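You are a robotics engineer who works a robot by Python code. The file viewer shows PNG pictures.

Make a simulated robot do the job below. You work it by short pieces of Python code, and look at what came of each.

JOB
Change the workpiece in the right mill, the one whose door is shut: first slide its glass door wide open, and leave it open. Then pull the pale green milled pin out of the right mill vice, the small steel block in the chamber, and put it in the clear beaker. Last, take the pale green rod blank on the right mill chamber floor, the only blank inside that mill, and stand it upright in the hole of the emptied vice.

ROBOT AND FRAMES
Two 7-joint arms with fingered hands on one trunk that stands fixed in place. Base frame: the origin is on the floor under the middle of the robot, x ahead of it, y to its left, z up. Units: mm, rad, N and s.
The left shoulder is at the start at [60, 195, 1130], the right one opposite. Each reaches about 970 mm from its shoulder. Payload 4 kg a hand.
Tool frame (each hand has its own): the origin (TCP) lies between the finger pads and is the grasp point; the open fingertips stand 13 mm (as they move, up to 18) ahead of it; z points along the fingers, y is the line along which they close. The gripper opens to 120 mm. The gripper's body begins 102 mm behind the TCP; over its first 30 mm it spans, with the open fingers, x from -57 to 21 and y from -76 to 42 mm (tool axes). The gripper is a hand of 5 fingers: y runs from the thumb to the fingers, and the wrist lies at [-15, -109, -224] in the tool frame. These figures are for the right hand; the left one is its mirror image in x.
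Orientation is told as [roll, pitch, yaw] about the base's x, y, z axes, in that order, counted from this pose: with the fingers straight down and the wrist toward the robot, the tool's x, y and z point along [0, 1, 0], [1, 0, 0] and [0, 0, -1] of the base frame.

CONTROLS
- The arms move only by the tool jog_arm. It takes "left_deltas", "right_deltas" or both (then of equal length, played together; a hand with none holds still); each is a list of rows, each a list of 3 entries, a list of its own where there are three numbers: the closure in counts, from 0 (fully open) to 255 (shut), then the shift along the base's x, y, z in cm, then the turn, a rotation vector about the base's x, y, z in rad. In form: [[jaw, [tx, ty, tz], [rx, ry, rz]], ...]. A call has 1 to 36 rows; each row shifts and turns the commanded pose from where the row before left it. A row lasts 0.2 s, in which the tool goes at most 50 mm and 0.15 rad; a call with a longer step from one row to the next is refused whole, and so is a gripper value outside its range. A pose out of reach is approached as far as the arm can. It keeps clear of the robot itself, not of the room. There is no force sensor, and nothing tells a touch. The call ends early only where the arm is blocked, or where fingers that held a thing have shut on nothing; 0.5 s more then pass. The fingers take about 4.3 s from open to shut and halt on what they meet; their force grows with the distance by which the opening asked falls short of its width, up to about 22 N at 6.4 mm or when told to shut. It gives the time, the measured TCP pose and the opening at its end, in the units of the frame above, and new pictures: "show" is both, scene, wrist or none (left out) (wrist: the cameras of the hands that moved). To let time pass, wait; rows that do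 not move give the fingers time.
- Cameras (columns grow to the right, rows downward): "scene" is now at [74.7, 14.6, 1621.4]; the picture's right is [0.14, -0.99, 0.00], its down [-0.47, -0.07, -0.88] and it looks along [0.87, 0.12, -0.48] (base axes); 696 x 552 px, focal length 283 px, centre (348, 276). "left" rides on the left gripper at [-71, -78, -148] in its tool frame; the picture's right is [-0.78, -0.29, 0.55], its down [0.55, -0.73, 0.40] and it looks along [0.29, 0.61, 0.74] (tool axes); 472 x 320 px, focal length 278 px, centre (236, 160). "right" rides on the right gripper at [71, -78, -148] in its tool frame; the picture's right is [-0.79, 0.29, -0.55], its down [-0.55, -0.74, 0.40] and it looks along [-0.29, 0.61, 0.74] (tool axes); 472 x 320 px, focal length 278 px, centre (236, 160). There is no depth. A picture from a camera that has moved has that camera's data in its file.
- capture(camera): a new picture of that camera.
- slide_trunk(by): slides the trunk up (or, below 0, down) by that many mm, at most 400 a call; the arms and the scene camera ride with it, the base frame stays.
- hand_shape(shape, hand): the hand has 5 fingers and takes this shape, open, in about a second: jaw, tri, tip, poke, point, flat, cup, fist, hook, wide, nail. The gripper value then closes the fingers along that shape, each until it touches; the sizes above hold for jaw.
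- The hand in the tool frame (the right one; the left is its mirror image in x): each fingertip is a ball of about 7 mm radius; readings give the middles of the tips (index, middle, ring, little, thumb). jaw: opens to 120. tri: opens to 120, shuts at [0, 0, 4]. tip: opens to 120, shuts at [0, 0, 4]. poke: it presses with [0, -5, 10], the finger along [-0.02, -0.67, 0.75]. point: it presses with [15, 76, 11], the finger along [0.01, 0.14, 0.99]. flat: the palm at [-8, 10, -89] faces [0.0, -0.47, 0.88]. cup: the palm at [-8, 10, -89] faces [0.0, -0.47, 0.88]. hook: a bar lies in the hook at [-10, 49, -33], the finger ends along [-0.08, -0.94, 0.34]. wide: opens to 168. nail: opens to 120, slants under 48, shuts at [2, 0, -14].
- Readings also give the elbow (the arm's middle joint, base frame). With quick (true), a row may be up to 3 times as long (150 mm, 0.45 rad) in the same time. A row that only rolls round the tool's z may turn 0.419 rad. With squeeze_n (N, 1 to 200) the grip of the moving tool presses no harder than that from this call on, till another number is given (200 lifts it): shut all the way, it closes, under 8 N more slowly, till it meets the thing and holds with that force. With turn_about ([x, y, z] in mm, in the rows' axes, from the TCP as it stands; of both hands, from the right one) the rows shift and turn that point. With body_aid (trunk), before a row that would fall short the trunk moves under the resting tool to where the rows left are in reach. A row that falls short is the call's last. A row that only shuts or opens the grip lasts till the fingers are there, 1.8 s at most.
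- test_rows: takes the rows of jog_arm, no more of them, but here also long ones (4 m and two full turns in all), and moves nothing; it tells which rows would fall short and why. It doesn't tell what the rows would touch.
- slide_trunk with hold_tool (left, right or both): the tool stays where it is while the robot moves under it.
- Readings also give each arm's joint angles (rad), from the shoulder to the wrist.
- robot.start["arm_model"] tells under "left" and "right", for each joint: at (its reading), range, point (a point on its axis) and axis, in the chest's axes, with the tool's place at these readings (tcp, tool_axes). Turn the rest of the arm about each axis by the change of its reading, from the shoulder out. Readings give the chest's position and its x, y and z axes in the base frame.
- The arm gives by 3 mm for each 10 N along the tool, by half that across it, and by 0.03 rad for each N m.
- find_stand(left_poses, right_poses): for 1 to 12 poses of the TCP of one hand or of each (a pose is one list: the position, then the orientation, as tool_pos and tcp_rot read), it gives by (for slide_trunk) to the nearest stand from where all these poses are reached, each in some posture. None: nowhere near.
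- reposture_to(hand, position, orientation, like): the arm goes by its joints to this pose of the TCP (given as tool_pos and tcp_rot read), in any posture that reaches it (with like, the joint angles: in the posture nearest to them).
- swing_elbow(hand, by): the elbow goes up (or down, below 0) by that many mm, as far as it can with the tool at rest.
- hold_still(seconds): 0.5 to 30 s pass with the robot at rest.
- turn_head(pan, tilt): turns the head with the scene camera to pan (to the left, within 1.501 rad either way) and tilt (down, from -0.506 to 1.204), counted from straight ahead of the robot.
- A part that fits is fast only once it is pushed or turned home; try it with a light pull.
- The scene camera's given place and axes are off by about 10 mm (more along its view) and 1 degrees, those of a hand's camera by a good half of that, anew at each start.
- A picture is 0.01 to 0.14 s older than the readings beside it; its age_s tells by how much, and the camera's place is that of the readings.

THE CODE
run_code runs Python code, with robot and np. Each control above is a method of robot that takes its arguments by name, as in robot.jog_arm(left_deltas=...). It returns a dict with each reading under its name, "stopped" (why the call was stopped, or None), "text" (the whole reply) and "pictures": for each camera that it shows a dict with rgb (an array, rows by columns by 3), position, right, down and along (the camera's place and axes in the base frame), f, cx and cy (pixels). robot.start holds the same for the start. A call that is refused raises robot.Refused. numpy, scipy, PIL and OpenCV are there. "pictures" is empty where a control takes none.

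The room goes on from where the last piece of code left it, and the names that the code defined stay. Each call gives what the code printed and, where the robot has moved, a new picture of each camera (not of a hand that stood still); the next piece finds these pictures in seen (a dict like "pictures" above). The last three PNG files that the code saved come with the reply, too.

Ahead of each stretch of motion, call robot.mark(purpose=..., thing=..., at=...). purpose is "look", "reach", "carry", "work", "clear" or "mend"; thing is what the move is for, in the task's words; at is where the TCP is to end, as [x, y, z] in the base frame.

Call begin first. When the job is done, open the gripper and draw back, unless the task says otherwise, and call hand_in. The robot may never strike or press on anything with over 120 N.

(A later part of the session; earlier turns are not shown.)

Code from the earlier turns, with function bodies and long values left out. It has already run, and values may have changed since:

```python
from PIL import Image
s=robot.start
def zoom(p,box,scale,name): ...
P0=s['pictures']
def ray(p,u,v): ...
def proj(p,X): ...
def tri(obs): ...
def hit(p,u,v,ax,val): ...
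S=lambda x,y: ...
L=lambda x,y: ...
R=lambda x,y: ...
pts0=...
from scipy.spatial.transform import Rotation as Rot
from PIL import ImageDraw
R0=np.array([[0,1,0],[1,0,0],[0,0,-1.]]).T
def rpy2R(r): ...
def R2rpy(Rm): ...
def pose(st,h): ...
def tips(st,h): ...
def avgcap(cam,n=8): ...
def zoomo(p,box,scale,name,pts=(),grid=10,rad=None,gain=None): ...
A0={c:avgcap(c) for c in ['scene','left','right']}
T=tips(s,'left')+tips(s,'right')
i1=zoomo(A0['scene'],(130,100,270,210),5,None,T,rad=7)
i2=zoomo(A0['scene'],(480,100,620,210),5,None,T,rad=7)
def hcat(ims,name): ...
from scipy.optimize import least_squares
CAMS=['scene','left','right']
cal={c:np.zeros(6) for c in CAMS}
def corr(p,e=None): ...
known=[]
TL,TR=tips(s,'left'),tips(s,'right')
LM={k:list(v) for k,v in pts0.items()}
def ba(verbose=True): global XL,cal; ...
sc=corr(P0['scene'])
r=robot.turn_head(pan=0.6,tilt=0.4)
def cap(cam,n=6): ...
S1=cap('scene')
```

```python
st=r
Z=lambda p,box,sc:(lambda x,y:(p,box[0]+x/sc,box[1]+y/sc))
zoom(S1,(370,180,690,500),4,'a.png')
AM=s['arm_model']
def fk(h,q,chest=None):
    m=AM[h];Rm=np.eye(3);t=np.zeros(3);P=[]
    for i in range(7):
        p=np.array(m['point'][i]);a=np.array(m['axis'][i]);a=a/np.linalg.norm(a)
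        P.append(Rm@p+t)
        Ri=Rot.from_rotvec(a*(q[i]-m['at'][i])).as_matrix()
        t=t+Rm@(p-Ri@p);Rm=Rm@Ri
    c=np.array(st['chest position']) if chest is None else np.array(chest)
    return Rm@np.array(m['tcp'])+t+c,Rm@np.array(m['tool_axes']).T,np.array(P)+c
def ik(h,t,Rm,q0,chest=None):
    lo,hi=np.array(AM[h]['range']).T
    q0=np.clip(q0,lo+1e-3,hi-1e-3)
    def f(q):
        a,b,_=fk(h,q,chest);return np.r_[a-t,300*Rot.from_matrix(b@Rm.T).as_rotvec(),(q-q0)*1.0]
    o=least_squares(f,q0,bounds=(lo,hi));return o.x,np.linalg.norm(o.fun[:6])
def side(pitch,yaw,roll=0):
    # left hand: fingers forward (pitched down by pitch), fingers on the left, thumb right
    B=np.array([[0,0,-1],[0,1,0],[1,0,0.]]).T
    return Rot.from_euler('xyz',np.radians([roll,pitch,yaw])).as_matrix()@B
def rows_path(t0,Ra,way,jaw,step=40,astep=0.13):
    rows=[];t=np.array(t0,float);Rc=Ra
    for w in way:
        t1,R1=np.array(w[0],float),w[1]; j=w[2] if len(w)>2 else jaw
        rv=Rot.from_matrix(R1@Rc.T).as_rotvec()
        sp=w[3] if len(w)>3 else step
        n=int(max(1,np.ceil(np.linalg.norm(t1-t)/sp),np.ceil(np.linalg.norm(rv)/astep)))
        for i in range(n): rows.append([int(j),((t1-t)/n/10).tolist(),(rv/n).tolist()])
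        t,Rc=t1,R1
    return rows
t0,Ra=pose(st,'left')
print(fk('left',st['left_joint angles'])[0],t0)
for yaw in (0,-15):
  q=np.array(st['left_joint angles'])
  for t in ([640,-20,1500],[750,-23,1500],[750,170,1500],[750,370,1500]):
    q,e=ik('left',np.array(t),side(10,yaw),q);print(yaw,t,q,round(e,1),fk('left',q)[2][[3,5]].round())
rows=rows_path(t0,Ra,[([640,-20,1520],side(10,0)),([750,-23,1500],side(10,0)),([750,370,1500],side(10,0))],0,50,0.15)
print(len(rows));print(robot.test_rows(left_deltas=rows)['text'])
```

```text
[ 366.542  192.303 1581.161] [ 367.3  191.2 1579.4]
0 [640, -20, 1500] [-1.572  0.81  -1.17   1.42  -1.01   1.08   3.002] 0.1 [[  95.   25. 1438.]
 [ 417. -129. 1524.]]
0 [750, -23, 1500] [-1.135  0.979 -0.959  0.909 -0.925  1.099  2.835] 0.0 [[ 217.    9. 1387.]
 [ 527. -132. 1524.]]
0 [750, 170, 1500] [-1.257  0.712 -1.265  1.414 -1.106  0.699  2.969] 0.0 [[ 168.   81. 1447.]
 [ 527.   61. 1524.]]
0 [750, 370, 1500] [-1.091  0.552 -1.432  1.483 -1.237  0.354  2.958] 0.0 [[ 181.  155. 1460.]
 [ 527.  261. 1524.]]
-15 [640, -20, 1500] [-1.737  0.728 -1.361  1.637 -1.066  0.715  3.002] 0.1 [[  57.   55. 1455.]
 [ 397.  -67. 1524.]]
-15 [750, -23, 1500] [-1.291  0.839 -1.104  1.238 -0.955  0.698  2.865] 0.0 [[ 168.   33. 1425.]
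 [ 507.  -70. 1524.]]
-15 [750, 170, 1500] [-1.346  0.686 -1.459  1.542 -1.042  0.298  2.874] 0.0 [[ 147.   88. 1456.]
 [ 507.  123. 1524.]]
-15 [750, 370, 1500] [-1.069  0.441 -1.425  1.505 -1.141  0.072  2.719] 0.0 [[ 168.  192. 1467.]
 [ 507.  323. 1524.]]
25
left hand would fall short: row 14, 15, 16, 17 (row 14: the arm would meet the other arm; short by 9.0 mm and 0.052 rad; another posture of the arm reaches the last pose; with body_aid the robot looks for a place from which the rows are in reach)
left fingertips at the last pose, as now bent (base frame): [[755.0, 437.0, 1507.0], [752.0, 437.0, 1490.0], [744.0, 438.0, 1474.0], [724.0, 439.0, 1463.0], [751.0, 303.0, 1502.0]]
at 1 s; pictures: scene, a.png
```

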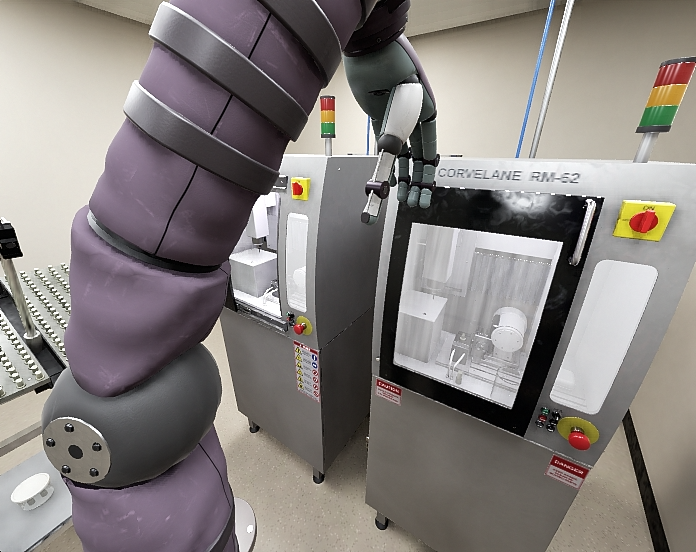

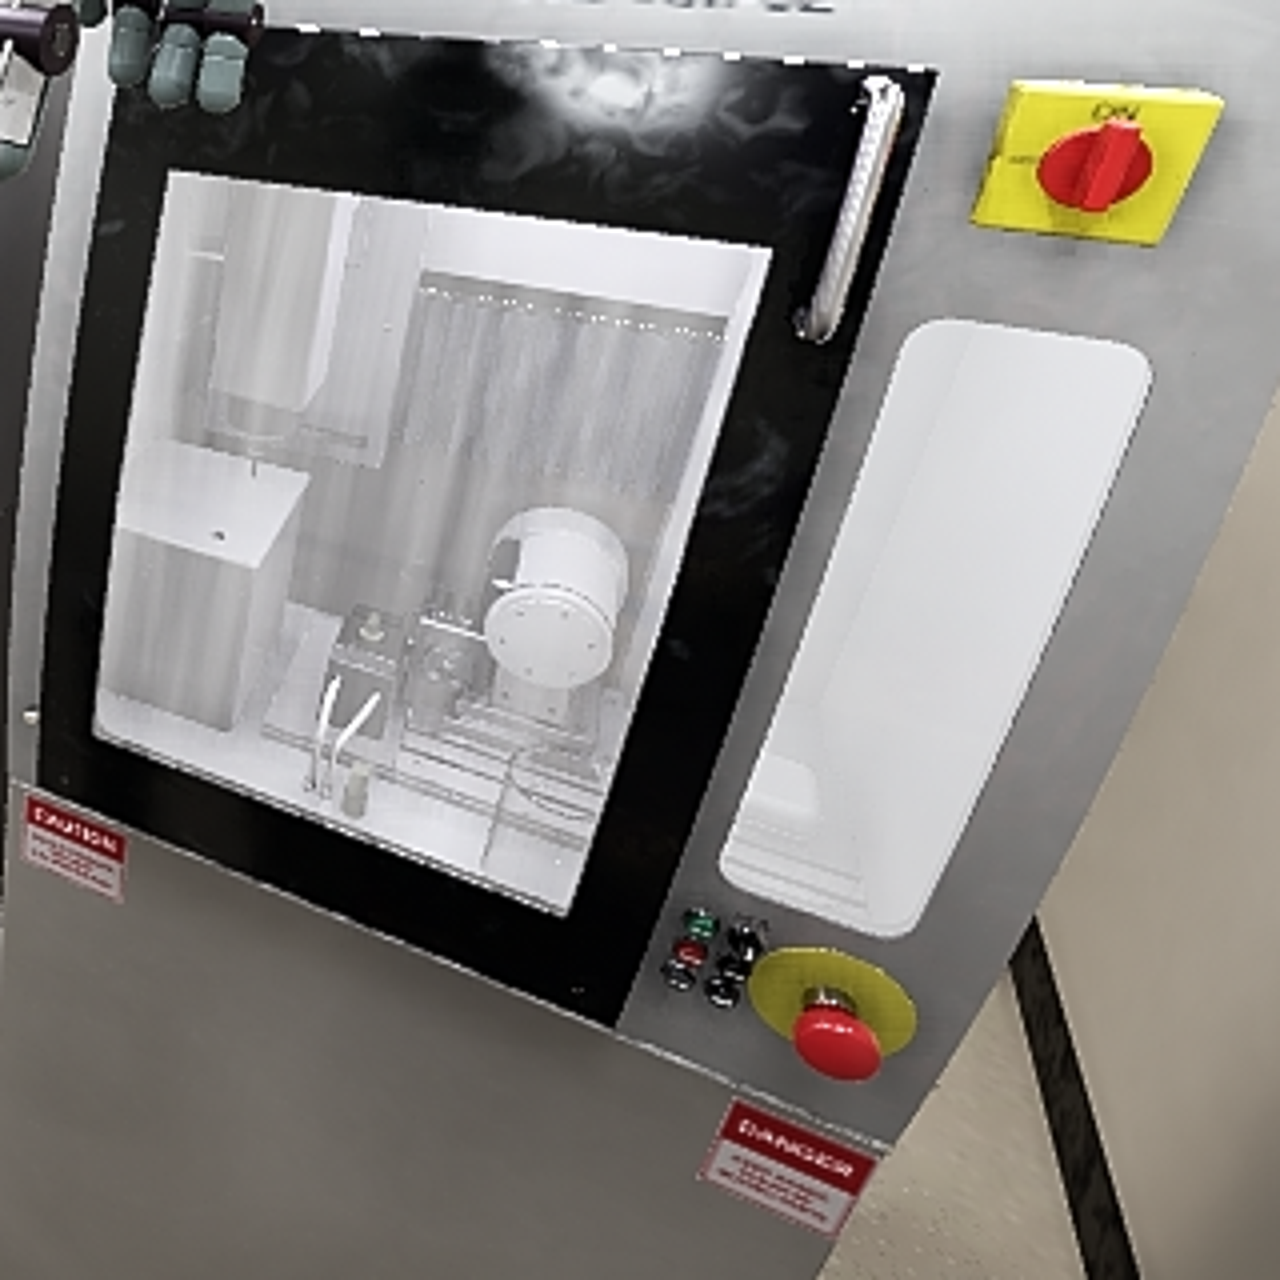

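```python
z=Z(S1,(370,180),4)
for k,xy in {'estop':(837,1043),'doorBR':(614,1029),'winBR':(568,917),'winBL':(93,736),'doorBL':(36,786),'winTL':(168,171),'swBR':(1158,247),'swBL':(971,223),'boxhole':(219,535),'boxcorner':(256,569),'dangerTL':(735,1099)}.items(): LM[k].append(z(*xy))
ba(False)
ud=lambda p,y:side(p,y,180)
for yaw in (0,8):
    rows=rows_path(t0,Ra,[([590,60,1545],ud(14,yaw)),([750,-23,1500],ud(14,yaw)),([750,400,1500],ud(14,yaw))],0,50,0.15)
    print(len(rows));print(robot.test_rows(left_deltas=rows)['text'])
q=np.array(st['left_joint angles'])
for t,Rm in [([590,60,1545],ud(14,0)),([750,-23,1500],ud(14,0)),([750,400,1500],ud(14,0)),([650,200,1300],ud(35,20)),([923,171,1100],ud(45,35)),([923,171,1150],ud(45,35)),([828,144,1000],ud(45,35)),([810,10,1100],ud(45,10))]:
    q,e=ik('left',np.array(t),Rm,q);print(t,q,round(e,1),fk('left',q)[2][[3,5]].round().tolist())
    print(robot.find_stand(left_poses=[list(t)+R2rpy(Rm).tolist()])['text'])
sc=corr(P0['scene'])
# twin mill: rail right end, door right edge, side edge
for n,(x,y) in {'railR':(572,945),'doorR':(243,922),'millR':(765,980),'estop':(625,912)}.items():
    print(n,hit(sc,x/4,100+y/4,2,955 if n!='estop' else 1027),hit(sc,x/4,100+y/4,0,746 if n in('doorR','estop') else 770))
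print(hit(sc,220+868/4,110+1010/4,0,770))
```

```text
scene [ 4.8 -4.9  1.3] [-0.7   0.76 -0.42]
left [5.1 0.1 3.9] [ 0.78  0.21 -0.52]
right [  1.6  -2.3 -12.1] [-0.2   0.05 -0.19]
27
left hand would fall short: row 27 (row 27: the arm is stretched; short by 21.0 mm and 0.0 rad; another posture of the arm reaches the last pose; with body_aid the robot looks for a place from which the rows are in reach)
left fingertips at the last pose, as now bent (base frame): [[752.0, 333.0, 1494.0], [756.0, 333.0, 1511.0], [755.0, 332.0, 1528.0], [741.0, 331.0, 1547.0], [751.0, 467.0, 1501.0]]
26
every row is in reach
left fingertips at the last pose, as now bent (base frame): [[761.0, 334.0, 1495.0], [765.0, 335.0, 1512.0], [764.0, 334.0, 1529.0], [751.0, 331.0, 1548.0], [741.0, 467.0, 1502.0]]
[590, 60, 1545] [-0.648 -0.055  0.061  1.517 -0.25   0.525 -1.445] 0.0 [[73.0, 304.0, 1466.0], [377.0, 169.0, 1614.0]]
by: 0.0
[750, -23, 1500] [-0.507  0.44   0.163  1.066 -0.227  0.475 -1.549] 0.0 [[218.0, 210.0, 1446.0], [537.0, 86.0, 1569.0]]
by: 0.0
[750, 400, 1500] [ 0.454  0.707  1.687  0.336 -0.812  1.319 -2.067] 0.4 [[280.0, 349.0, 1361.0], [536.0, 508.0, 1568.0]]
by: None
[650, 200, 1300] [ 0.94  -0.027  1.239  1.854 -0.23   0.317 -1.263] 0.0 [[91.0, 298.0, 1467.0], [449.0, 242.0, 1441.0]]
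by: 0.0
[923, 171, 1100] [-0.014  1.009  0.349  0.912 -0.998  0.444 -0.608] 0.0 [[377.0, 232.0, 1283.0], [740.0, 175.0, 1269.0]]
by: None
[923, 171, 1150] [-0.03   1.018  0.454  0.769 -0.966  0.591 -0.724] 0.0 [[377.0, 224.0, 1285.0], [740.0, 175.0, 1319.0]]
by: None
[828, 144, 1000] [-0.5    0.909 -0.471  1.487 -0.306 -0.106 -0.719] 0.0 [[331.0, 140.0, 1352.0], [645.0, 148.0, 1169.0]]
by: 0.0
[810, 10, 1100] [-0.209  0.746  0.214  1.38  -0.361  0.244 -1.19 ] 0.0 [[319.0, 216.0, 1371.0], [646.0, 91.0, 1269.0]]
by: 0.0
railR [735.266 803.006 955.   ] [770.    844.95  919.545]
doorR [ 721.04  1109.094  955.   ] [ 746.    1151.799  928.958]
millR [719.137 613.388 955.   ] [770.    661.292 901.774]
estop [ 706.221  705.618 1027.   ] [746.    749.703 989.081]
[ 770.    -196.37   941.756]
at 1 s; pictures: scene
```

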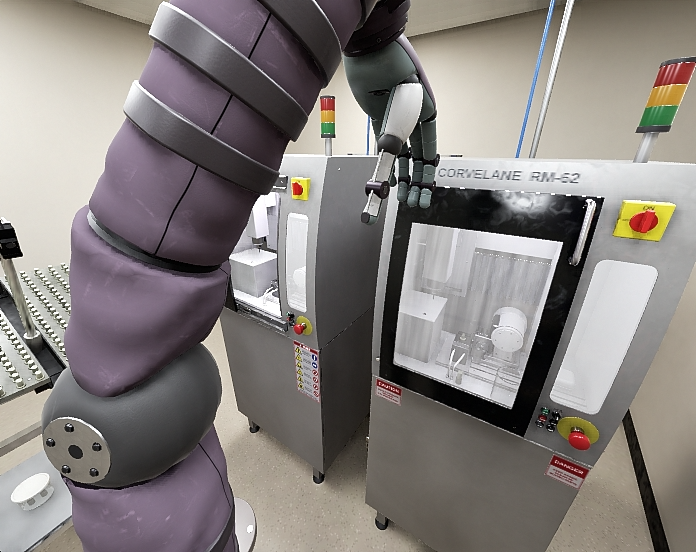

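```python
def longrows(t0,Ra,way,jaw=0): return rows_path(t0,Ra,way,jaw,4000,6)
for p_,y_ in [(45,35),(35,30),(25,28)]:
    rows=longrows(t0,Ra,[([590,60,1545],ud(14,8)),([650,200,1300],ud(p_,y_)),([923,171,1150],ud(p_,y_)),([923,171,1090],ud(p_,y_))])
    print(p_,y_,robot.test_rows(left_deltas=rows)['text'])
    print(robot.find_stand(left_poses=[[923,171,1130]+R2rpy(ud(p_,y_)).tolist()])['text'])
    print(robot.find_stand(left_poses=[[923,171,1130]+R2rpy(side(p_,-y_)).tolist()])['text'])
ba()
```

```text
45 35 every row is in reach
left fingertips at the last pose, as now bent (base frame): [[959.0, 116.0, 1084.0], [969.0, 123.0, 1096.0], [977.0, 127.0, 1111.0], [976.0, 125.0, 1135.0], [885.0, 227.0, 1090.0]]
by: None
by: 0.0
35 30 every row is in reach
left fingertips at the last pose, as now bent (base frame): [[956.0, 114.0, 1084.0], [964.0, 118.0, 1098.0], [969.0, 120.0, 1115.0], [965.0, 117.0, 1137.0], [890.0, 230.0, 1090.0]]
by: 0.0
by: 0.0
25 28 every row is in reach
left fingertips at the last pose, as now bent (base frame): [[955.0, 113.0, 1084.0], [961.0, 116.0, 1099.0], [964.0, 117.0, 1117.0], [955.0, 111.0, 1138.0], [892.0, 232.0, 1091.0]]
by: 0.0
by: 0.0
scene [ 4.8 -4.9  1.3] [-0.7   0.76 -0.42]
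left [5.1 0.1 3.9] [ 0.78  0.21 -0.52]
right [  1.6  -2.3 -12.1] [-0.2   0.05 -0.19]
estop [ 740.3 -142.9 1029.1] [8.  2.7 7.3] [[-0.0, 0.1], [-0.1, 0.1], [0.2, 0.2], [0.0, -0.2]]
doorBR [743.4 -44.5 961.7] [8.5 2.1 8.6] [[-0.6, -0.2], [0.1, -0.6], [0.1, 0.5], [-0.2, 0.2]]
winBR [ 728.2   -1.6 1047.3] [7.5 1.8 6.9] [[-0.2, -0.2], [0.3, 0.1], [0.0, -0.8], [0.1, 0.5]]
winBL [ 714.2  319.4 1044. ] [8.7 4.2 8.3] [[-0.4, -0.1], [0.2, -0.4], [-0.1, 0.2]]
doorBL [739.3 378.5 942.7] [11.   6.1 11.9] [[-0.2, -0.6], [0.5, -0.5], [-0.8, 0.4]]
winTL [ 763.3  324.  1469.5] [8.5 3.9 2.8] [[0.0, -0.1], [-0.1, 0.1], [0.2, 0.1]]
handleB [ 737.4  -23.5 1439.4] [6.3 1.6 3. ] [[0.8, 0.3], [-0.3, -0.4]]
pin [ 919.8  169.6 1091.3] [12.3  3.5  9.8] [[-0.2, -1.1], [-0.6, 0.4], [0.2, 1.3]]
blankB [825.1 143.7 977.3] [10.1  2.8  9.5] [[0.1, 0.0], [0.0, 0.1], [0.0, -0.1]]
swBR [ 818.3 -142.9 1488.7] [8.2 2.3 2.4] [[-0.2, -0.0], [0.3, 0.5], [-0.2, -0.3]]
swBL [ 815.1  -75.5 1488.4] [7.4 1.7 2.2] [[0.2, -0.3], [-0.1, -0.2], [0.0, 0.4]]
boxhole [ 875.   291.6 1151. ] [9.7 3.9 6.3] [[0.4, -0.1], [-0.2, -0.3], [-0.3, -0.0], [-0.1, 0.3]]
boxcorner [ 853.5  252.4 1146.1] [9.1 3.4 6.1] [[-0.1, 0.3], [0.1, -0.1], [-0.0, -0.1], [0.1, -0.2]]
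dangerTL [ 775.6 -121.5  918.8] [9.6 2.9 9.7] [[0.6, -0.2], [-0.0, 1.2], [0.1, -0.5], [0.1, -0.0]]
dangerBR [ 788.9 -198.6  826. ] [11.   4.  12.7] [[0.1, 0.1], [-0.1, -0.4], [-0.3, 0.1]]
rotary [ 948.3   48.6 1107.1] [13.3  2.6  9.1] [[0.1, -0.1], [-0.1, 0.1]]
[[1.3, 0.5], [0.8, 0.5], [1.2, 0.8], [0.4, 0.8], [-1.9, 1.9], [-1.1, 0.2], [-1.1, -1.2], [0.2, -0.9], [-0.7, -0.7], [1.6, -2.0], [0.6, -0.3], [-0.0, 1.3], [-0.2, -0.4], [-0.5, -0.8], [-0.4, 0.2], [1.8, 0.3]]
at 1 s; pictures: scene
```

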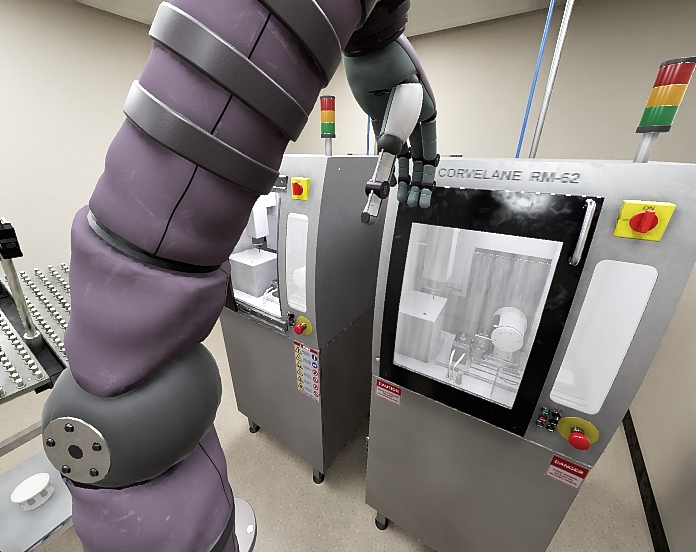

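```python
cmd_t,cmd_R=pose(st,'left');JAW=0
def go(way,step=40,astep=0.13,extra=0,**kw):
    global st,cmd_t,cmd_R,JAW
    rows=rows_path(cmd_t,cmd_R,way,JAW,step,astep)
    rows+= [[rows[-1][0],[0,0,0],[0,0,0]]]*extra
    st=robot.jog_arm(left_deltas=rows,**kw)
    JAW=rows[-1][0]
    t,Rm=pose(st,'left')
    want_t,want_R=np.array(way[-1][0],float),way[-1][1]
    print('rows',len(rows),'stopped',st['stopped'],'t',st['t'],'tcp',t,'err',(t-want_t).round(1),Rot.from_matrix(Rm@want_R.T).as_rotvec().round(3),'gap',st['left_finger_gap'])
    print(' q',st['left_joint angles'],'elbow',st['left_elbow'],'chest',st['chest position']);print(' tips',st['left_fingertips'])
    if st['stopped']: cmd_t,cmd_R=t,Rm;print(st['text'])
    else: cmd_t,cmd_R=want_t,want_R
robot.mark(purpose='reach',thing='glass door handle',at=[750,-23,1500])
go([([600,50,1545],ud(14,4),130)])
L2=cap('left');S2=cap('scene');st2=st
zoom(L2,(0,0,472,320),3,'a.png')
```

```text
rows 15 stopped None t 5.8 tcp [ 598.1   51.  1545.4] err [-1.9  1.   0.4] [ 0.002  0.002 -0.005] gap 59.9
 q [-0.595, -0.028, 0.143, 1.548, -0.469, 0.487, -1.222] elbow [80.5, 295.6, 1470.9] chest [1.6, 0.1, 1128.8]
 tips [[-5.7, 36.1, 3.8], [11.0, 36.8, 3.7], [26.6, 37.8, -0.2], [41.5, 40.1, -14.7], [-0.3, -36.7, 3.8]]
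at 6 s; pictures: scene, left, a.png
```

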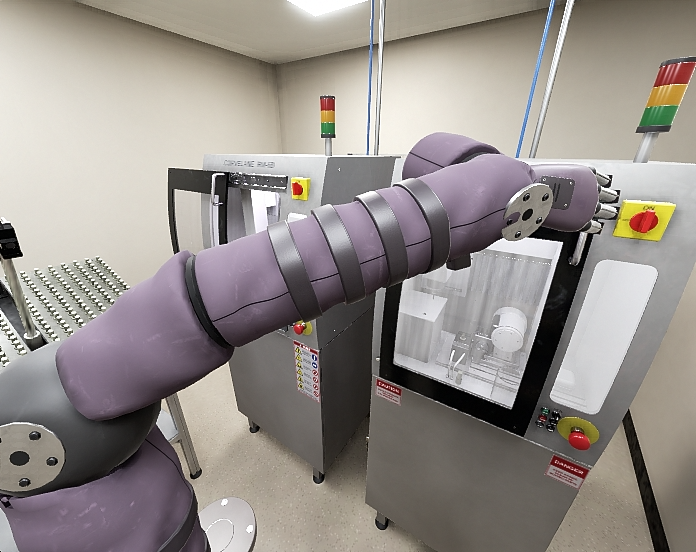

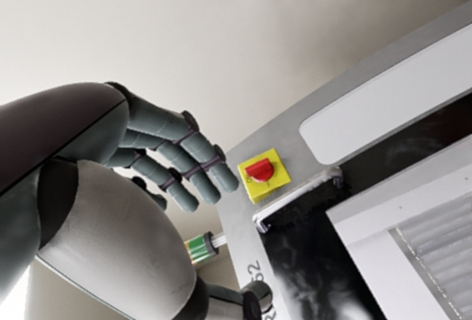

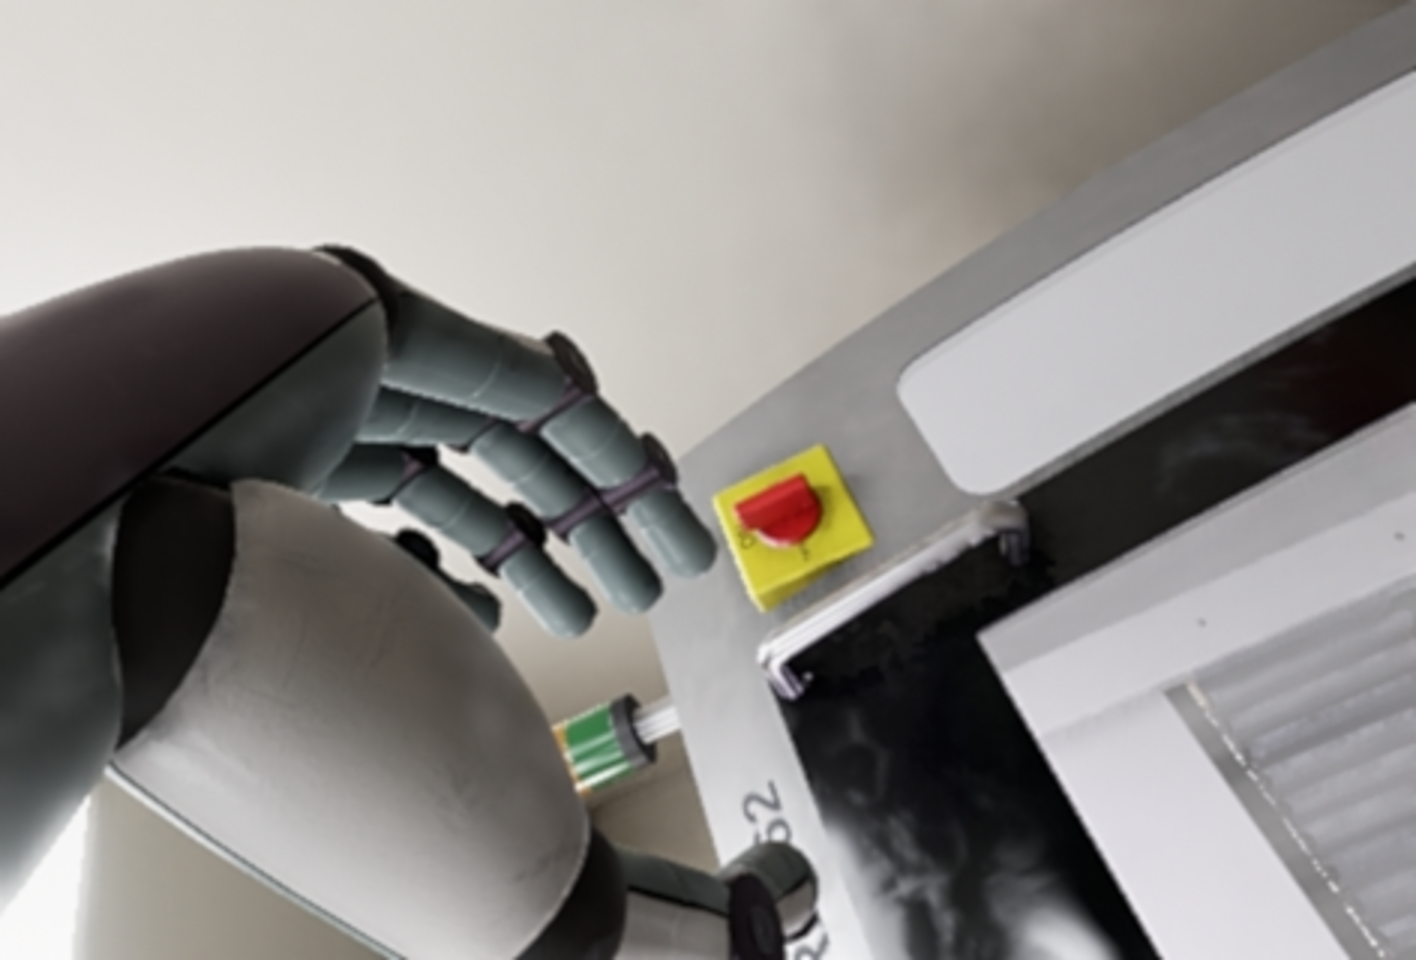

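```python
l=Z(L2,(0,0),3);z=Z(S1,(370,180),4)
LM['swBR'].append(l(822,445));LM['swBL'].append(l(874,543))
LM['swTL']=[l(762,611),z(1012,92),S(816,174)]
LM['swTR']=[l(712,498),z(1224,102),S(936,174)]
LM['winTR']=[l(976,633),z(773,249),S(673,325)]
LM['handleB']=[l(1010,516),z(820,326),S(711,386),R(684,92)]
LM['handleT']=[l(772,657),z(886,95),S(724,183)]
LM['millTR']=[S(1038,44)]
T2=tips(st2,'left')
for X,(x,y) in zip(T2,[(687,549),(634,586),(568,609)]): known.append((L2,x/3,y/3,X,1.5))
ba()
c2=corr(L2)
for n,xy in {'footB':(1016,556),'footT':(794,692),'mid':(885,580)}.items(): print(n,hit(c2,xy[0]/3,xy[1]/3,1,-25))
zoom(L2,(235,140,365,250),8,'a.png')
zoom(S2,(155,145,325,265),7,'b.png')
```

```text
scene [ 5.4 -4.7  2. ] [-0.67  0.69 -0.42]
left [ 2.1 -0.3 12. ] [ 0.97  0.26 -0.56]
right [  0.9  -1.4 -10.9] [ 0.1   0.31 -0.13]
estop [ 754.3 -145.4 1016.6] [5.9 2.6 6. ] [[-0.1, 0.2], [0.2, -0.1], [0.2, 0.0], [-0.2, -0.2]]
doorBR [757.5 -45.2 948.1] [6.4 2.  7. ] [[-0.6, -0.2], [0.2, -0.7], [0.1, 0.4], [-0.3, 0.2]]
winBR [ 740.9   -1.3 1036.3] [5.8 1.6 5.8] [[-0.2, -0.2], [0.5, 0.0], [0.1, -1.0], [-0.1, 0.4]]
winBL [ 726.   324.6 1033.7] [7.3 3.2 7.2] [[-0.1, -0.1], [0.0, -0.1], [0.0, 0.2]]
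doorBL [752.3 385.  930. ] [ 9.1  4.7 10.2] [[0.1, -0.6], [0.2, -0.2], [-0.7, 0.4]]
winTL [ 764.3  324.6 1469.2] [7.9 3.3 2.6] [[0.1, -0.0], [-0.2, 0.2], [0.3, 0.1]]
handleB [ 745.9  -22.9 1442.5] [3.  1.3 1.4] [[-0.5, 0.2], [-0.2, 0.8], [0.4, 1.0], [-0.0, -0.5]]
pin [ 933.4  172.3 1083. ] [10.5  2.8  9.1] [[-0.0, -1.1], [-0.7, 0.4], [0.2, 1.5]]
blankB [839.1 146.3 965.8] [8.  2.  8.1] [[0.2, -0.0], [-0.1, 0.1], [-0.0, -0.1]]
swBR [ 828.1 -144.5 1486.7] [3.1 1.9 1. ] [[-0.2, -0.0], [0.2, 0.5], [-0.2, -0.4], [0.1, -0.0]]
swBL [ 825.   -76.1 1486.6] [3.2 1.6 1. ] [[0.1, -0.3], [-0.0, -0.3], [-0.1, 0.2], [0.1, -0.3]]
boxhole [ 886.2  295.5 1144.7] [8.  2.7 5.5] [[0.5, -0.1], [-0.4, -0.2], [-0.3, 0.1], [-0.0, 0.3]]
boxcorner [ 864.8  255.9 1139.5] [7.4 2.3 5.3] [[0.0, 0.3], [-0.1, -0.0], [-0.0, 0.0], [0.1, -0.3]]
dangerTL [ 791.1 -123.9  903.6] [7.1 2.8 7.9] [[0.6, -0.1], [0.1, 1.1], [0.2, -0.5], [-0.0, -0.1]]
dangerBR [ 805.5 -202.6  808. ] [ 8.1  3.9 10.5] [[0.1, 0.2], [-0.1, -0.4], [-0.4, 0.1]]
rotary [ 961.    50.  1099.7] [11.5  2.2  8.4] [[0.1, -0.0], [-0.0, 0.1]]
swTL [ 835.8  -73.8 1551.8] [4.8 1.9 1. ] [[0.5, -0.8], [0.1, -0.9], [-0.8, -0.3]]
swTR [ 827.5 -144.  1553.9] [3.6 2.  0.8] [[0.1, -0.1], [-0.2, -0.1], [0.2, -0.0]]
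winTR [ 776.7    2.7 1471.3] [5.1 1.4 1.3] [[-0.1, 0.1], [0.0, -0.0], [0.0, 0.2]]
handleT [ 770.8  -20.4 1550.5] [3.9 1.4 0.9] [[-0.4, 0.9], [0.1, 0.7], [0.6, 0.6]]
[[1.0, 0.3], [0.5, 0.3], [0.9, 0.7], [0.1, 0.6], [-2.7, 1.6], [-0.9, -0.1], [-0.9, -1.5], [0.5, -1.2], [-0.4, -1.1], [2.0, -2.4], [3.7, 0.8], [2.3, 2.9], [1.4, 1.4], [-0.8, -0.6], [-0.7, 0.5], [1.5, 0.6], [-0.3, -1.4], [-2.0, -1.9], [-0.8, -1.1]]
footB [ 790.329  -25.    1438.737]
footT [ 830.097  -25.    1552.877]
mid [ 756.368  -25.    1494.429]
at 6 s; pictures: a.png, b.png
```

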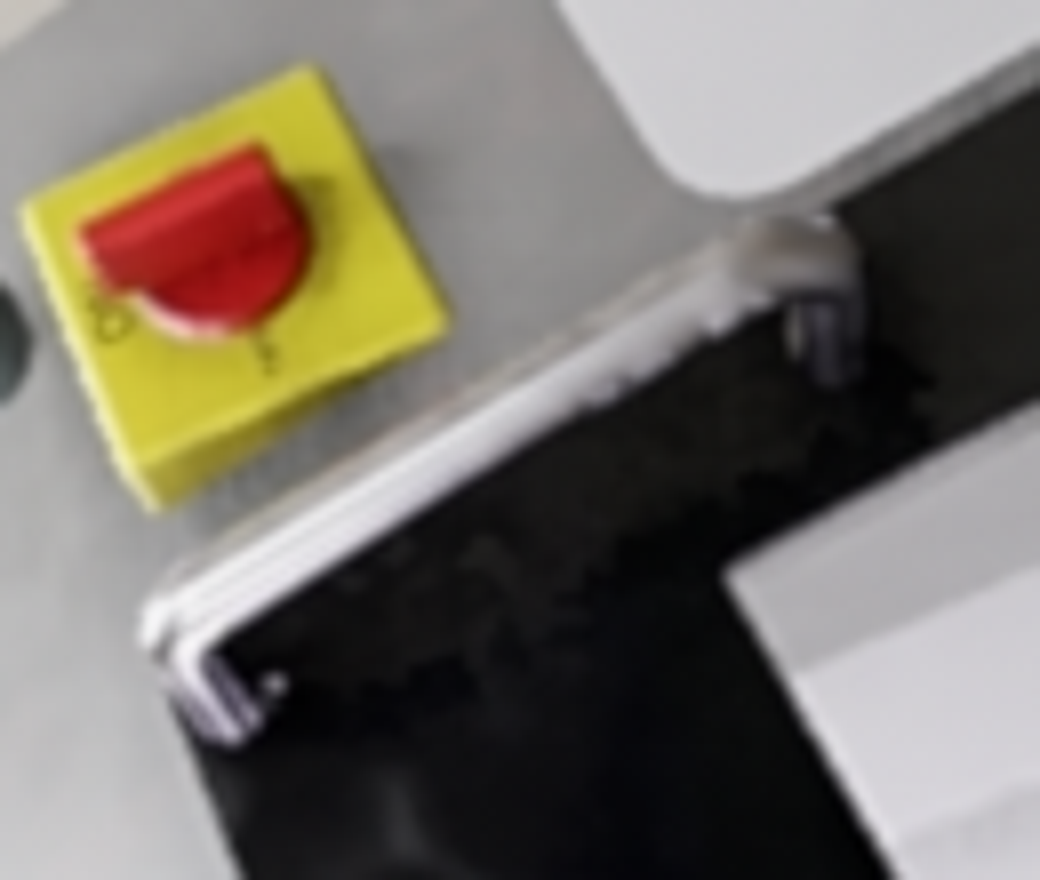

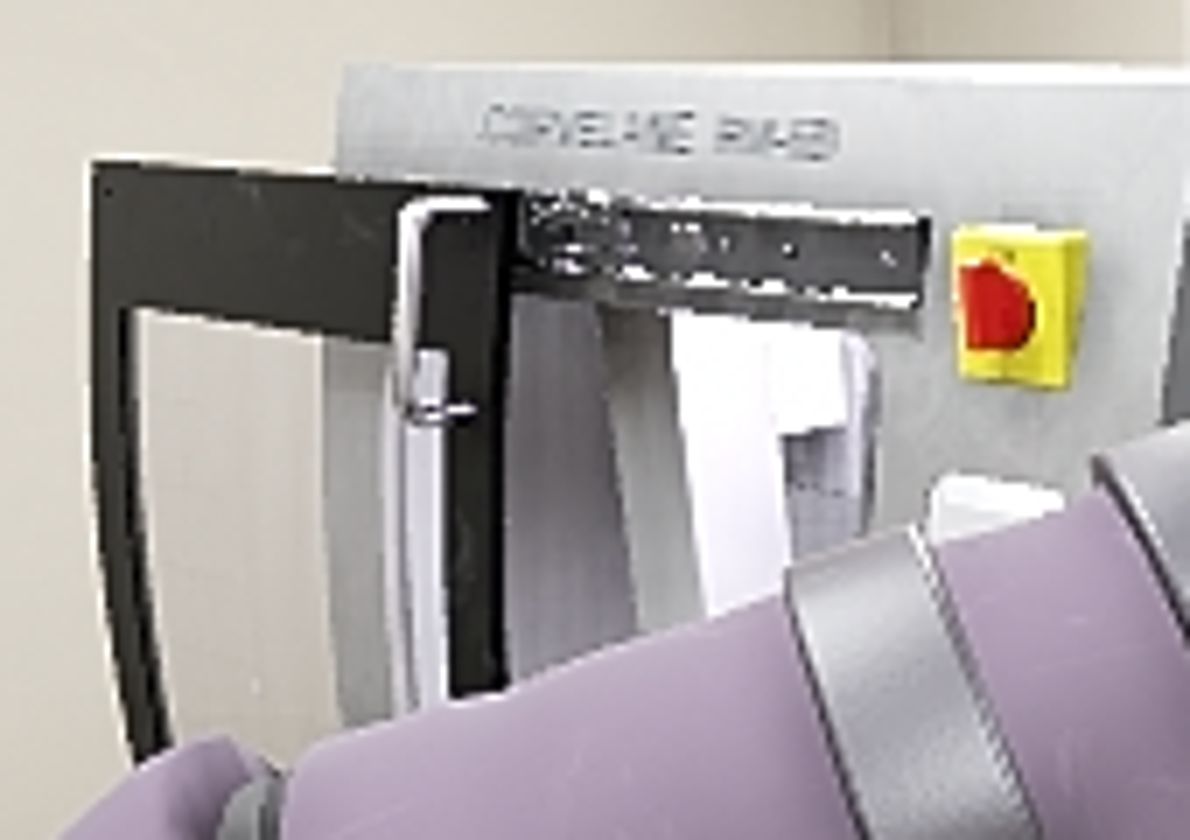

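```python
from scipy.ndimage import map_coordinates
def edgefit(p,a,b,w=3,n=60):
    g=p['rgb'].astype(float).mean(2);a=np.array(a,float);b=np.array(b,float)
    d=(b-a)/np.linalg.norm(b-a);nn=np.array([-d[1],d[0]]);out=[]
    ss=np.arange(-w,w+.01,.1)
    for t in np.linspace(.05,.95,n):
        c=a+(b-a)*t;P=c+ss[:,None]*nn
        v=map_coordinates(g,[P[:,1]-.5,P[:,0]-.5],order=3);gr=np.abs(np.gradient(v));out.append(c+ss[gr.argmax()]*nn)
    return np.array(out)
def plane(p,a,b):
    P=edgefit(p,a,b);c=corr(p);D=np.array([ray(c,u,v)[1] for u,v in P])
    for i in range(3):
        n=np.linalg.svd(D)[2][-1];e=np.abs(D@n);D=D[e<=np.percentile(e,85)]
    return n
for p,zz,E in [(P0['scene'],S,[((150,312),(673,325)),((130,150),(760,160)),((167,965),(682,997)),((211,896),(632,922))]),(S1,Z(S1,(370,180),4),[((168,171),(773,249)),((270,28),(938,70)),((36,786),(614,1029)),((93,736),(568,917))])]:
    N=np.array([plane(p,zz(*a)[1:],zz(*b)[1:]) for a,b in E])
    d=np.linalg.svd(N)[2][-1];print(d*np.sign(d[1]),N@d)
```

```text
[-0.046  0.999 -0.005] [-0.001  0.001  0.    -0.001]
[-0.049  0.999 -0.   ] [-0.002 -0.001  0.    -0.001]
at 6 s; pictures: none, as the robot has not moved
```

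```python
robot.mark(purpose='reach',thing='glass door handle',at=[759,-22,1486])
go([([685,-20,1506],ud(14,6),130,40),([715,-26,1497],ud(14,6),130,32),([759,-22,1486],ud(14,6),130,16)])
L3=cap('left');st3=st
zoomo(corr(L3),(0,0,472,320),3,'a.png',tips(st,'left')+[XL['handleB'],XL['handleT'],pose(st,'left')[0]],rad=7)
```

```text
rows 7 stopped None t 7.7 tcp [ 757.3  -21.6 1486.8] err [-1.7  0.4  0.8] [-0.001 -0.005 -0.003] gap 59.9
 q [-0.478, 0.428, 0.209, 1.213, -0.654, 0.361, -1.129] elbow [217.3, 215.6, 1446.5] chest [1.7, -0.9, 1129.4]
 tips [[-5.7, 36.1, 3.8], [11.0, 36.8, 3.7], [26.6, 37.8, -0.2], [41.5, 40.1, -14.7], [-0.3, -36.7, 3.8]]
at 8 s; pictures: scene, left, a.png
```

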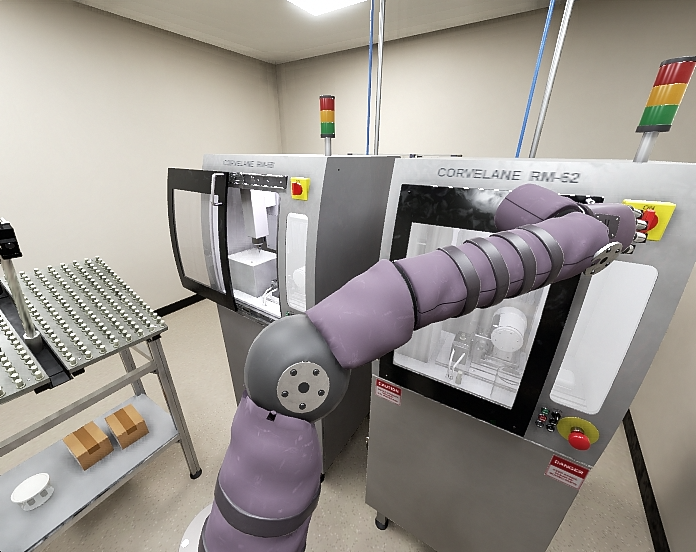

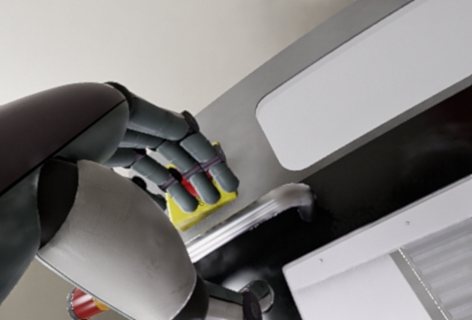

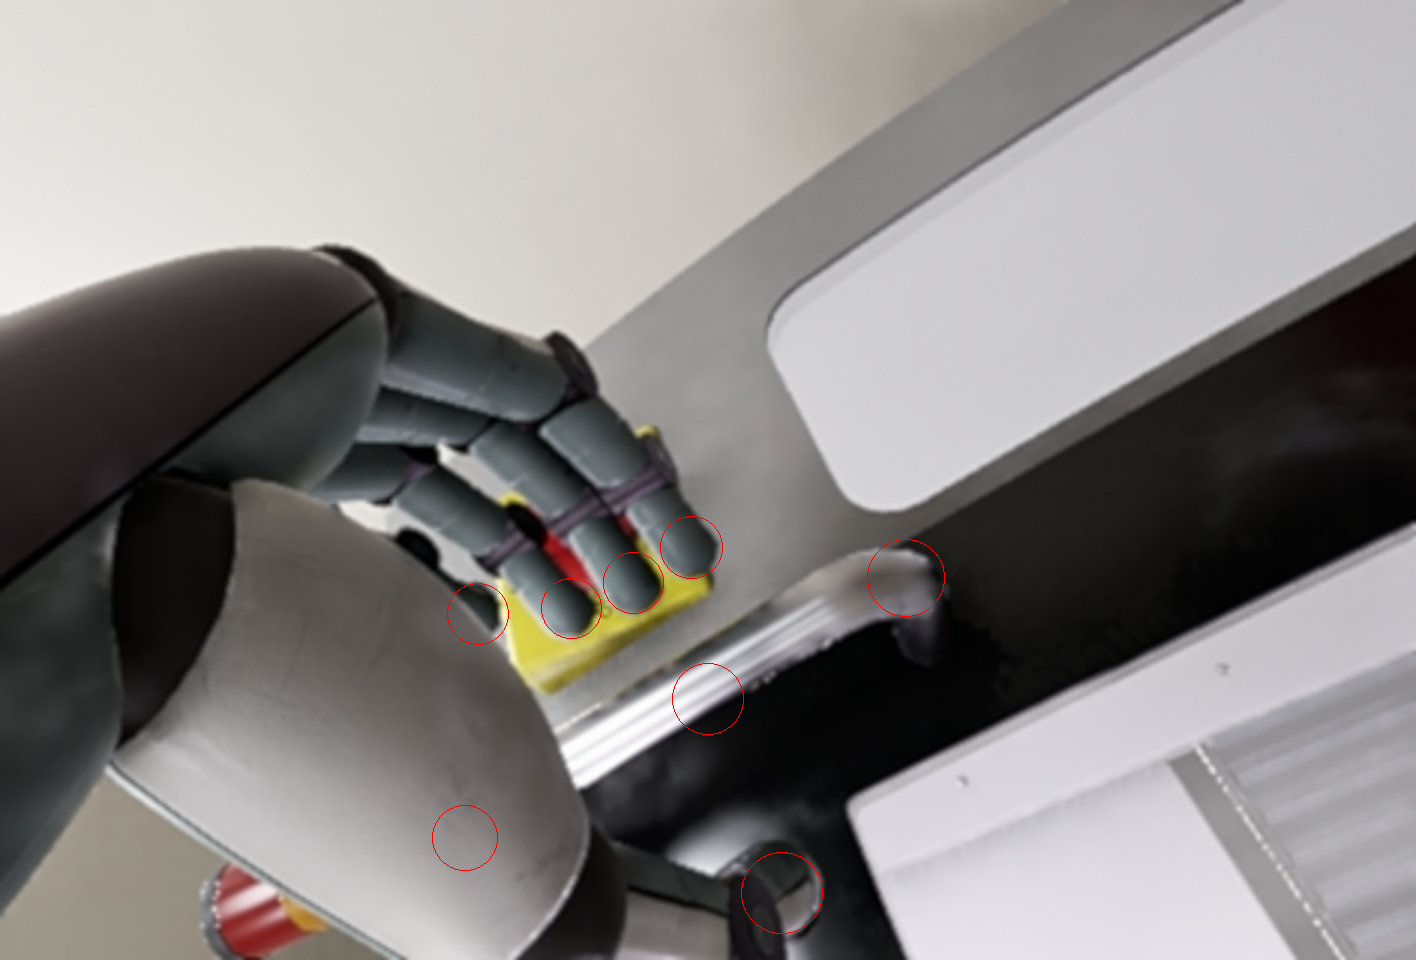

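```python
S3=cap('scene')
robot.mark(purpose='reach',thing='glass door handle',at=[759,-23,1486])
go([([759,-23,1486],ud(14,6),255)],extra=1)
print(st['left_finger_gap'])
rail=np.array([-0.047,0.999,0]);H0=np.array([759,-23,1486.])
if 5<st['left_finger_gap']<20:
    robot.mark(purpose='work',thing='glass door',at=(H0+rail*270).tolist())
    go([(H0+rail*8,ud(14,6),255,8),(H0+rail*24,ud(14,6),255,17),(H0+rail*245,ud(14,6),255,25),(H0+rail*270,ud(14,6),255,13)])
L4=cap('left');zoom(L4,(0,0,472,320),3,'a.png')
```

```text
rows 2 stopped None t 10.8 tcp [ 758.   -20.1 1486.2] err [-1.   2.9  0.2] [ 0.007 -0.006 -0.004] gap 0.1
 q [-0.475, 0.429, 0.213, 1.211, -0.654, 0.363, -1.138] elbow [218.5, 216.9, 1449.3] chest [1.8, -0.4, 1129.3]
 tips [[-5.5, 3.2, 4.1], [11.3, 0.4, 2.5], [27.5, 0.9, 1.0], [42.5, 7.6, -15.1], [0.7, -5.0, 3.5]]
0.1
at 11 s; pictures: scene, left, a.png
```

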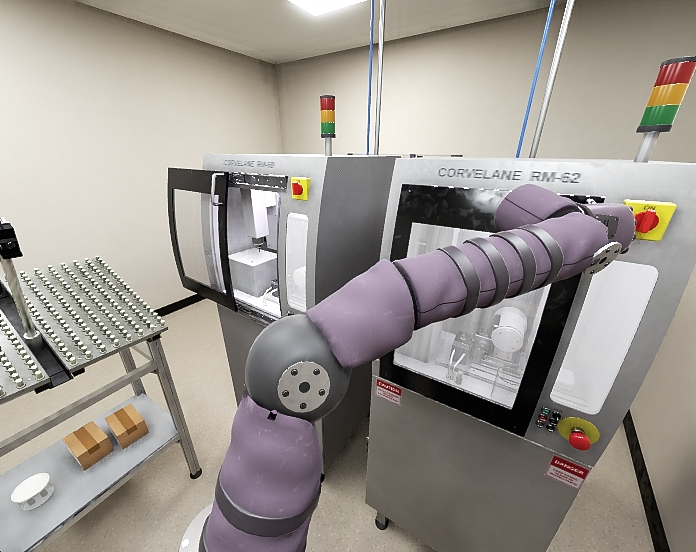

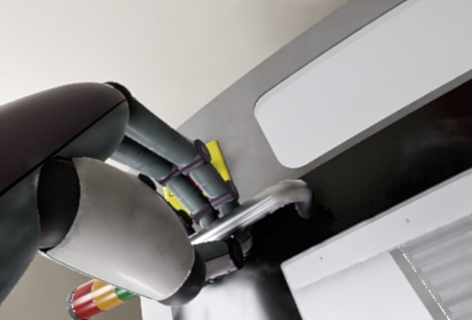

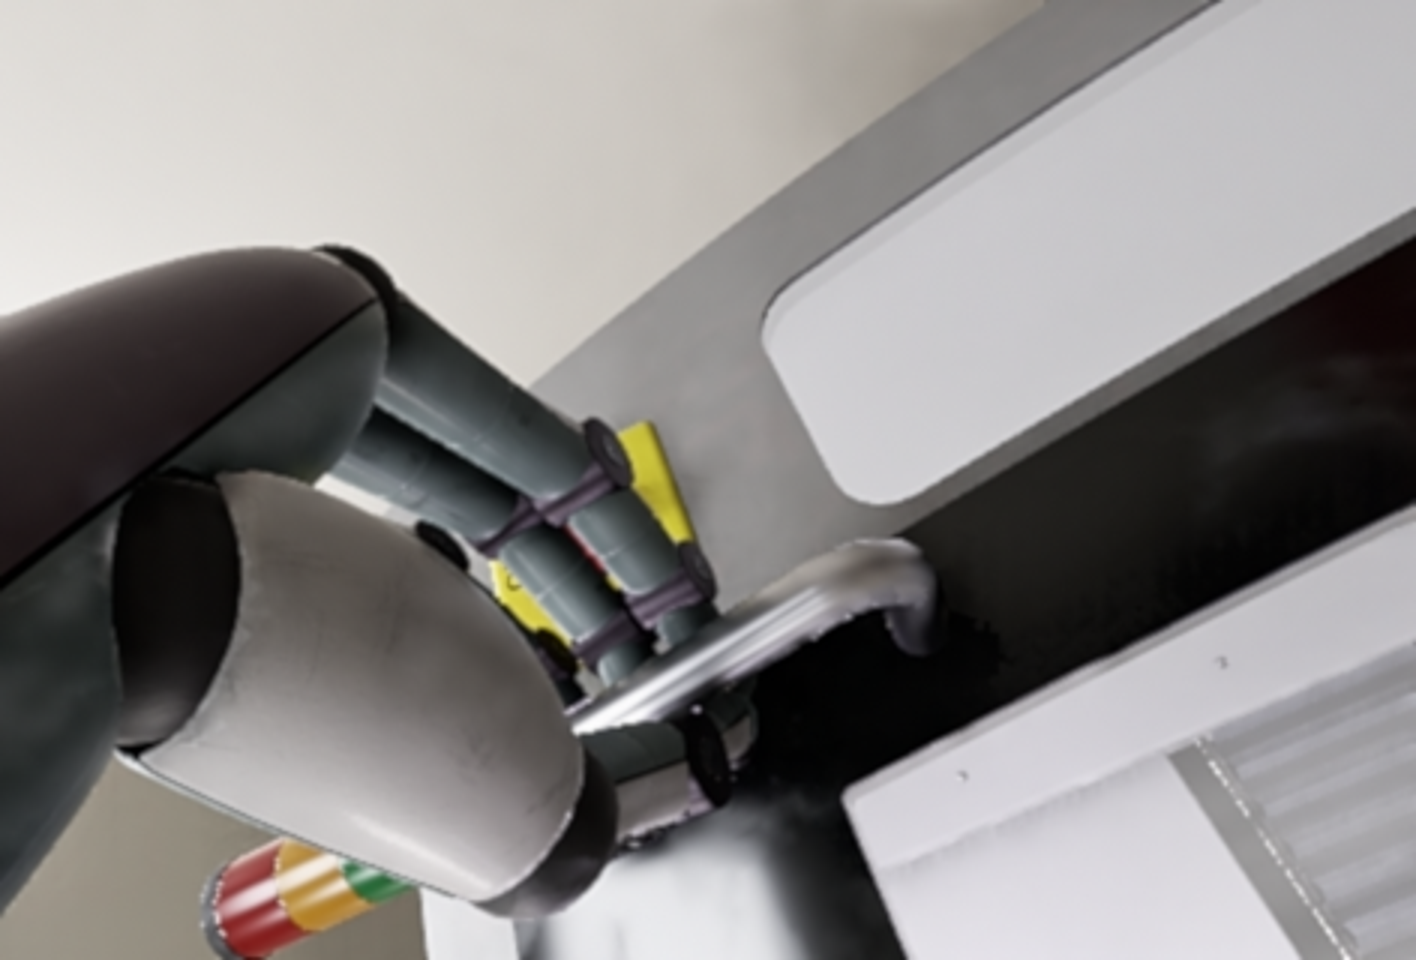

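```python
robot.mark(purpose='work',thing='glass door',at=(H0+rail*270).tolist())
go([(H0+rail*8,ud(14,6),255,8.1),(H0+rail*24,ud(14,6),255,17),(H0+rail*245,ud(14,6),255,25),(H0+rail*270,ud(14,6),255,13)])
L5=cap('left');zoom(L5,(0,0,472,320),3,'a.png');S5=cap('scene')
```

```text
rows 13 stopped None t 13.9 tcp [ 744.9  245.1 1485.9] err [-1.4 -1.6 -0.1] [ 0.007 -0.004 -0.008] gap 0.1
 q [0.333, 0.257, 0.693, 1.1, 0.098, 0.66, -2.025] elbow [176.7, 323.9, 1435.4] chest [1.7, -0.6, 1129.3]
 tips [[-6.9, 3.6, 3.7], [11.9, -0.2, 3.4], [28.7, 1.3, 0.4], [43.0, 12.0, -15.2], [-0.2, -2.1, 1.4]]
at 14 s; pictures: scene, left, a.png
```

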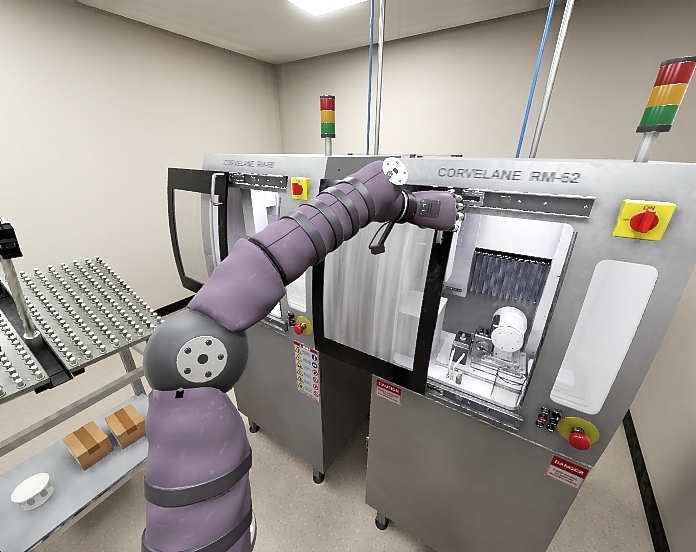

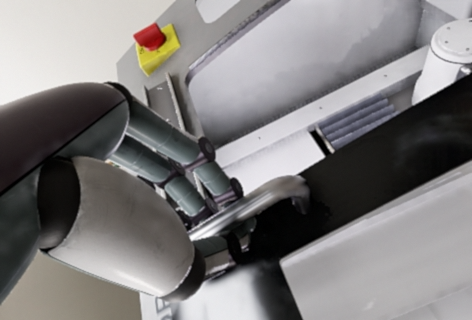

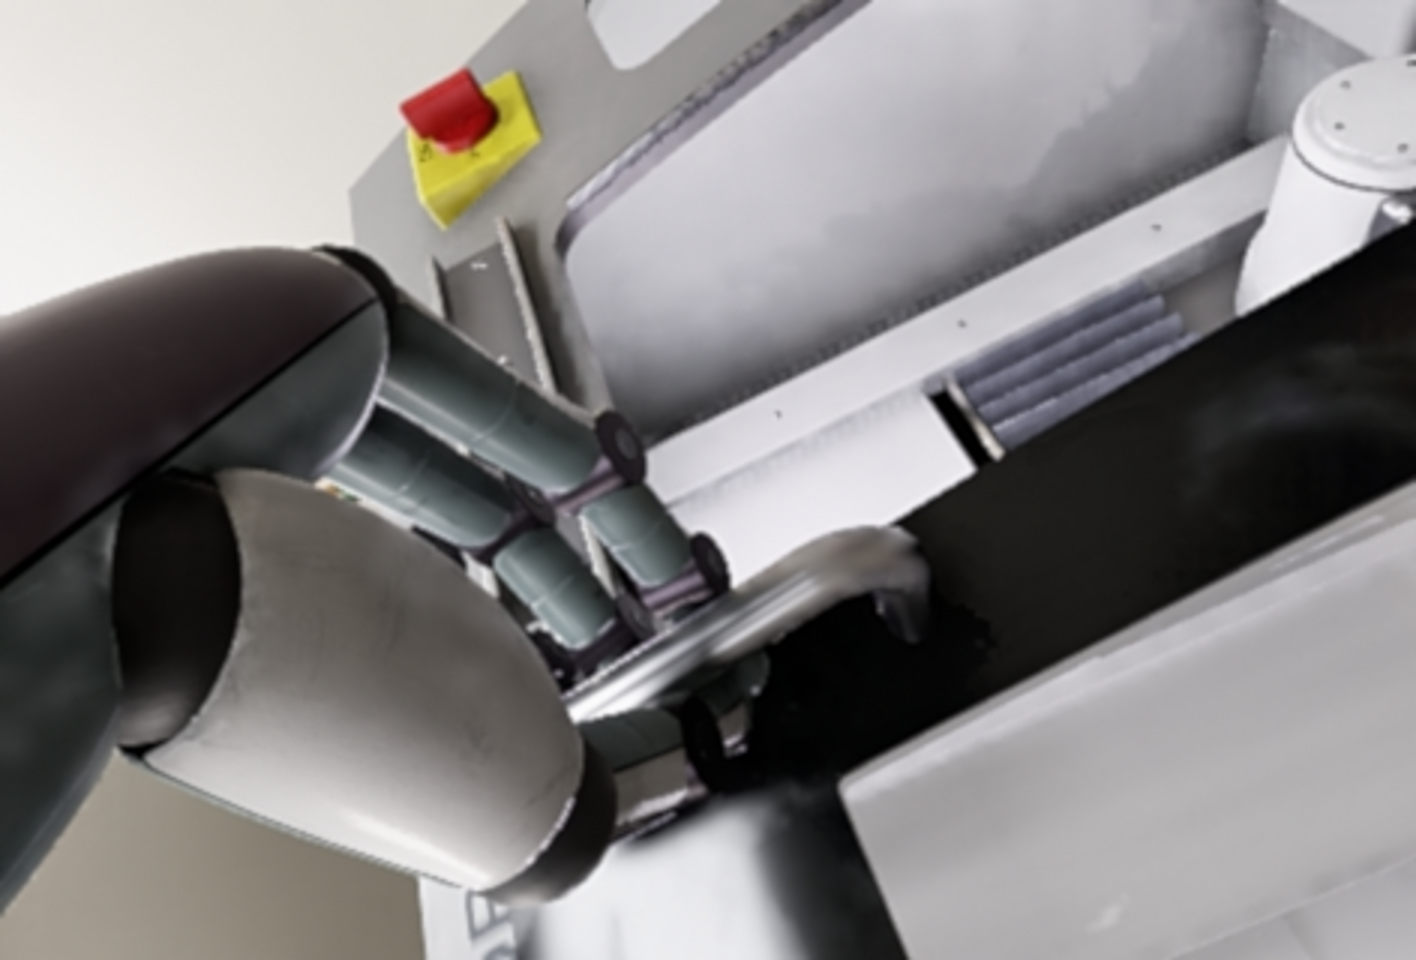

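```python
zoom(S5,(270,280,450,420),7,'a.png');zoom(S3,(160,240,340,380),7,'b.png');zoom(S5,(420,290,560,430),8,'c.png')
```

```text
at 14 s; pictures: a.png, b.png, c.png
```

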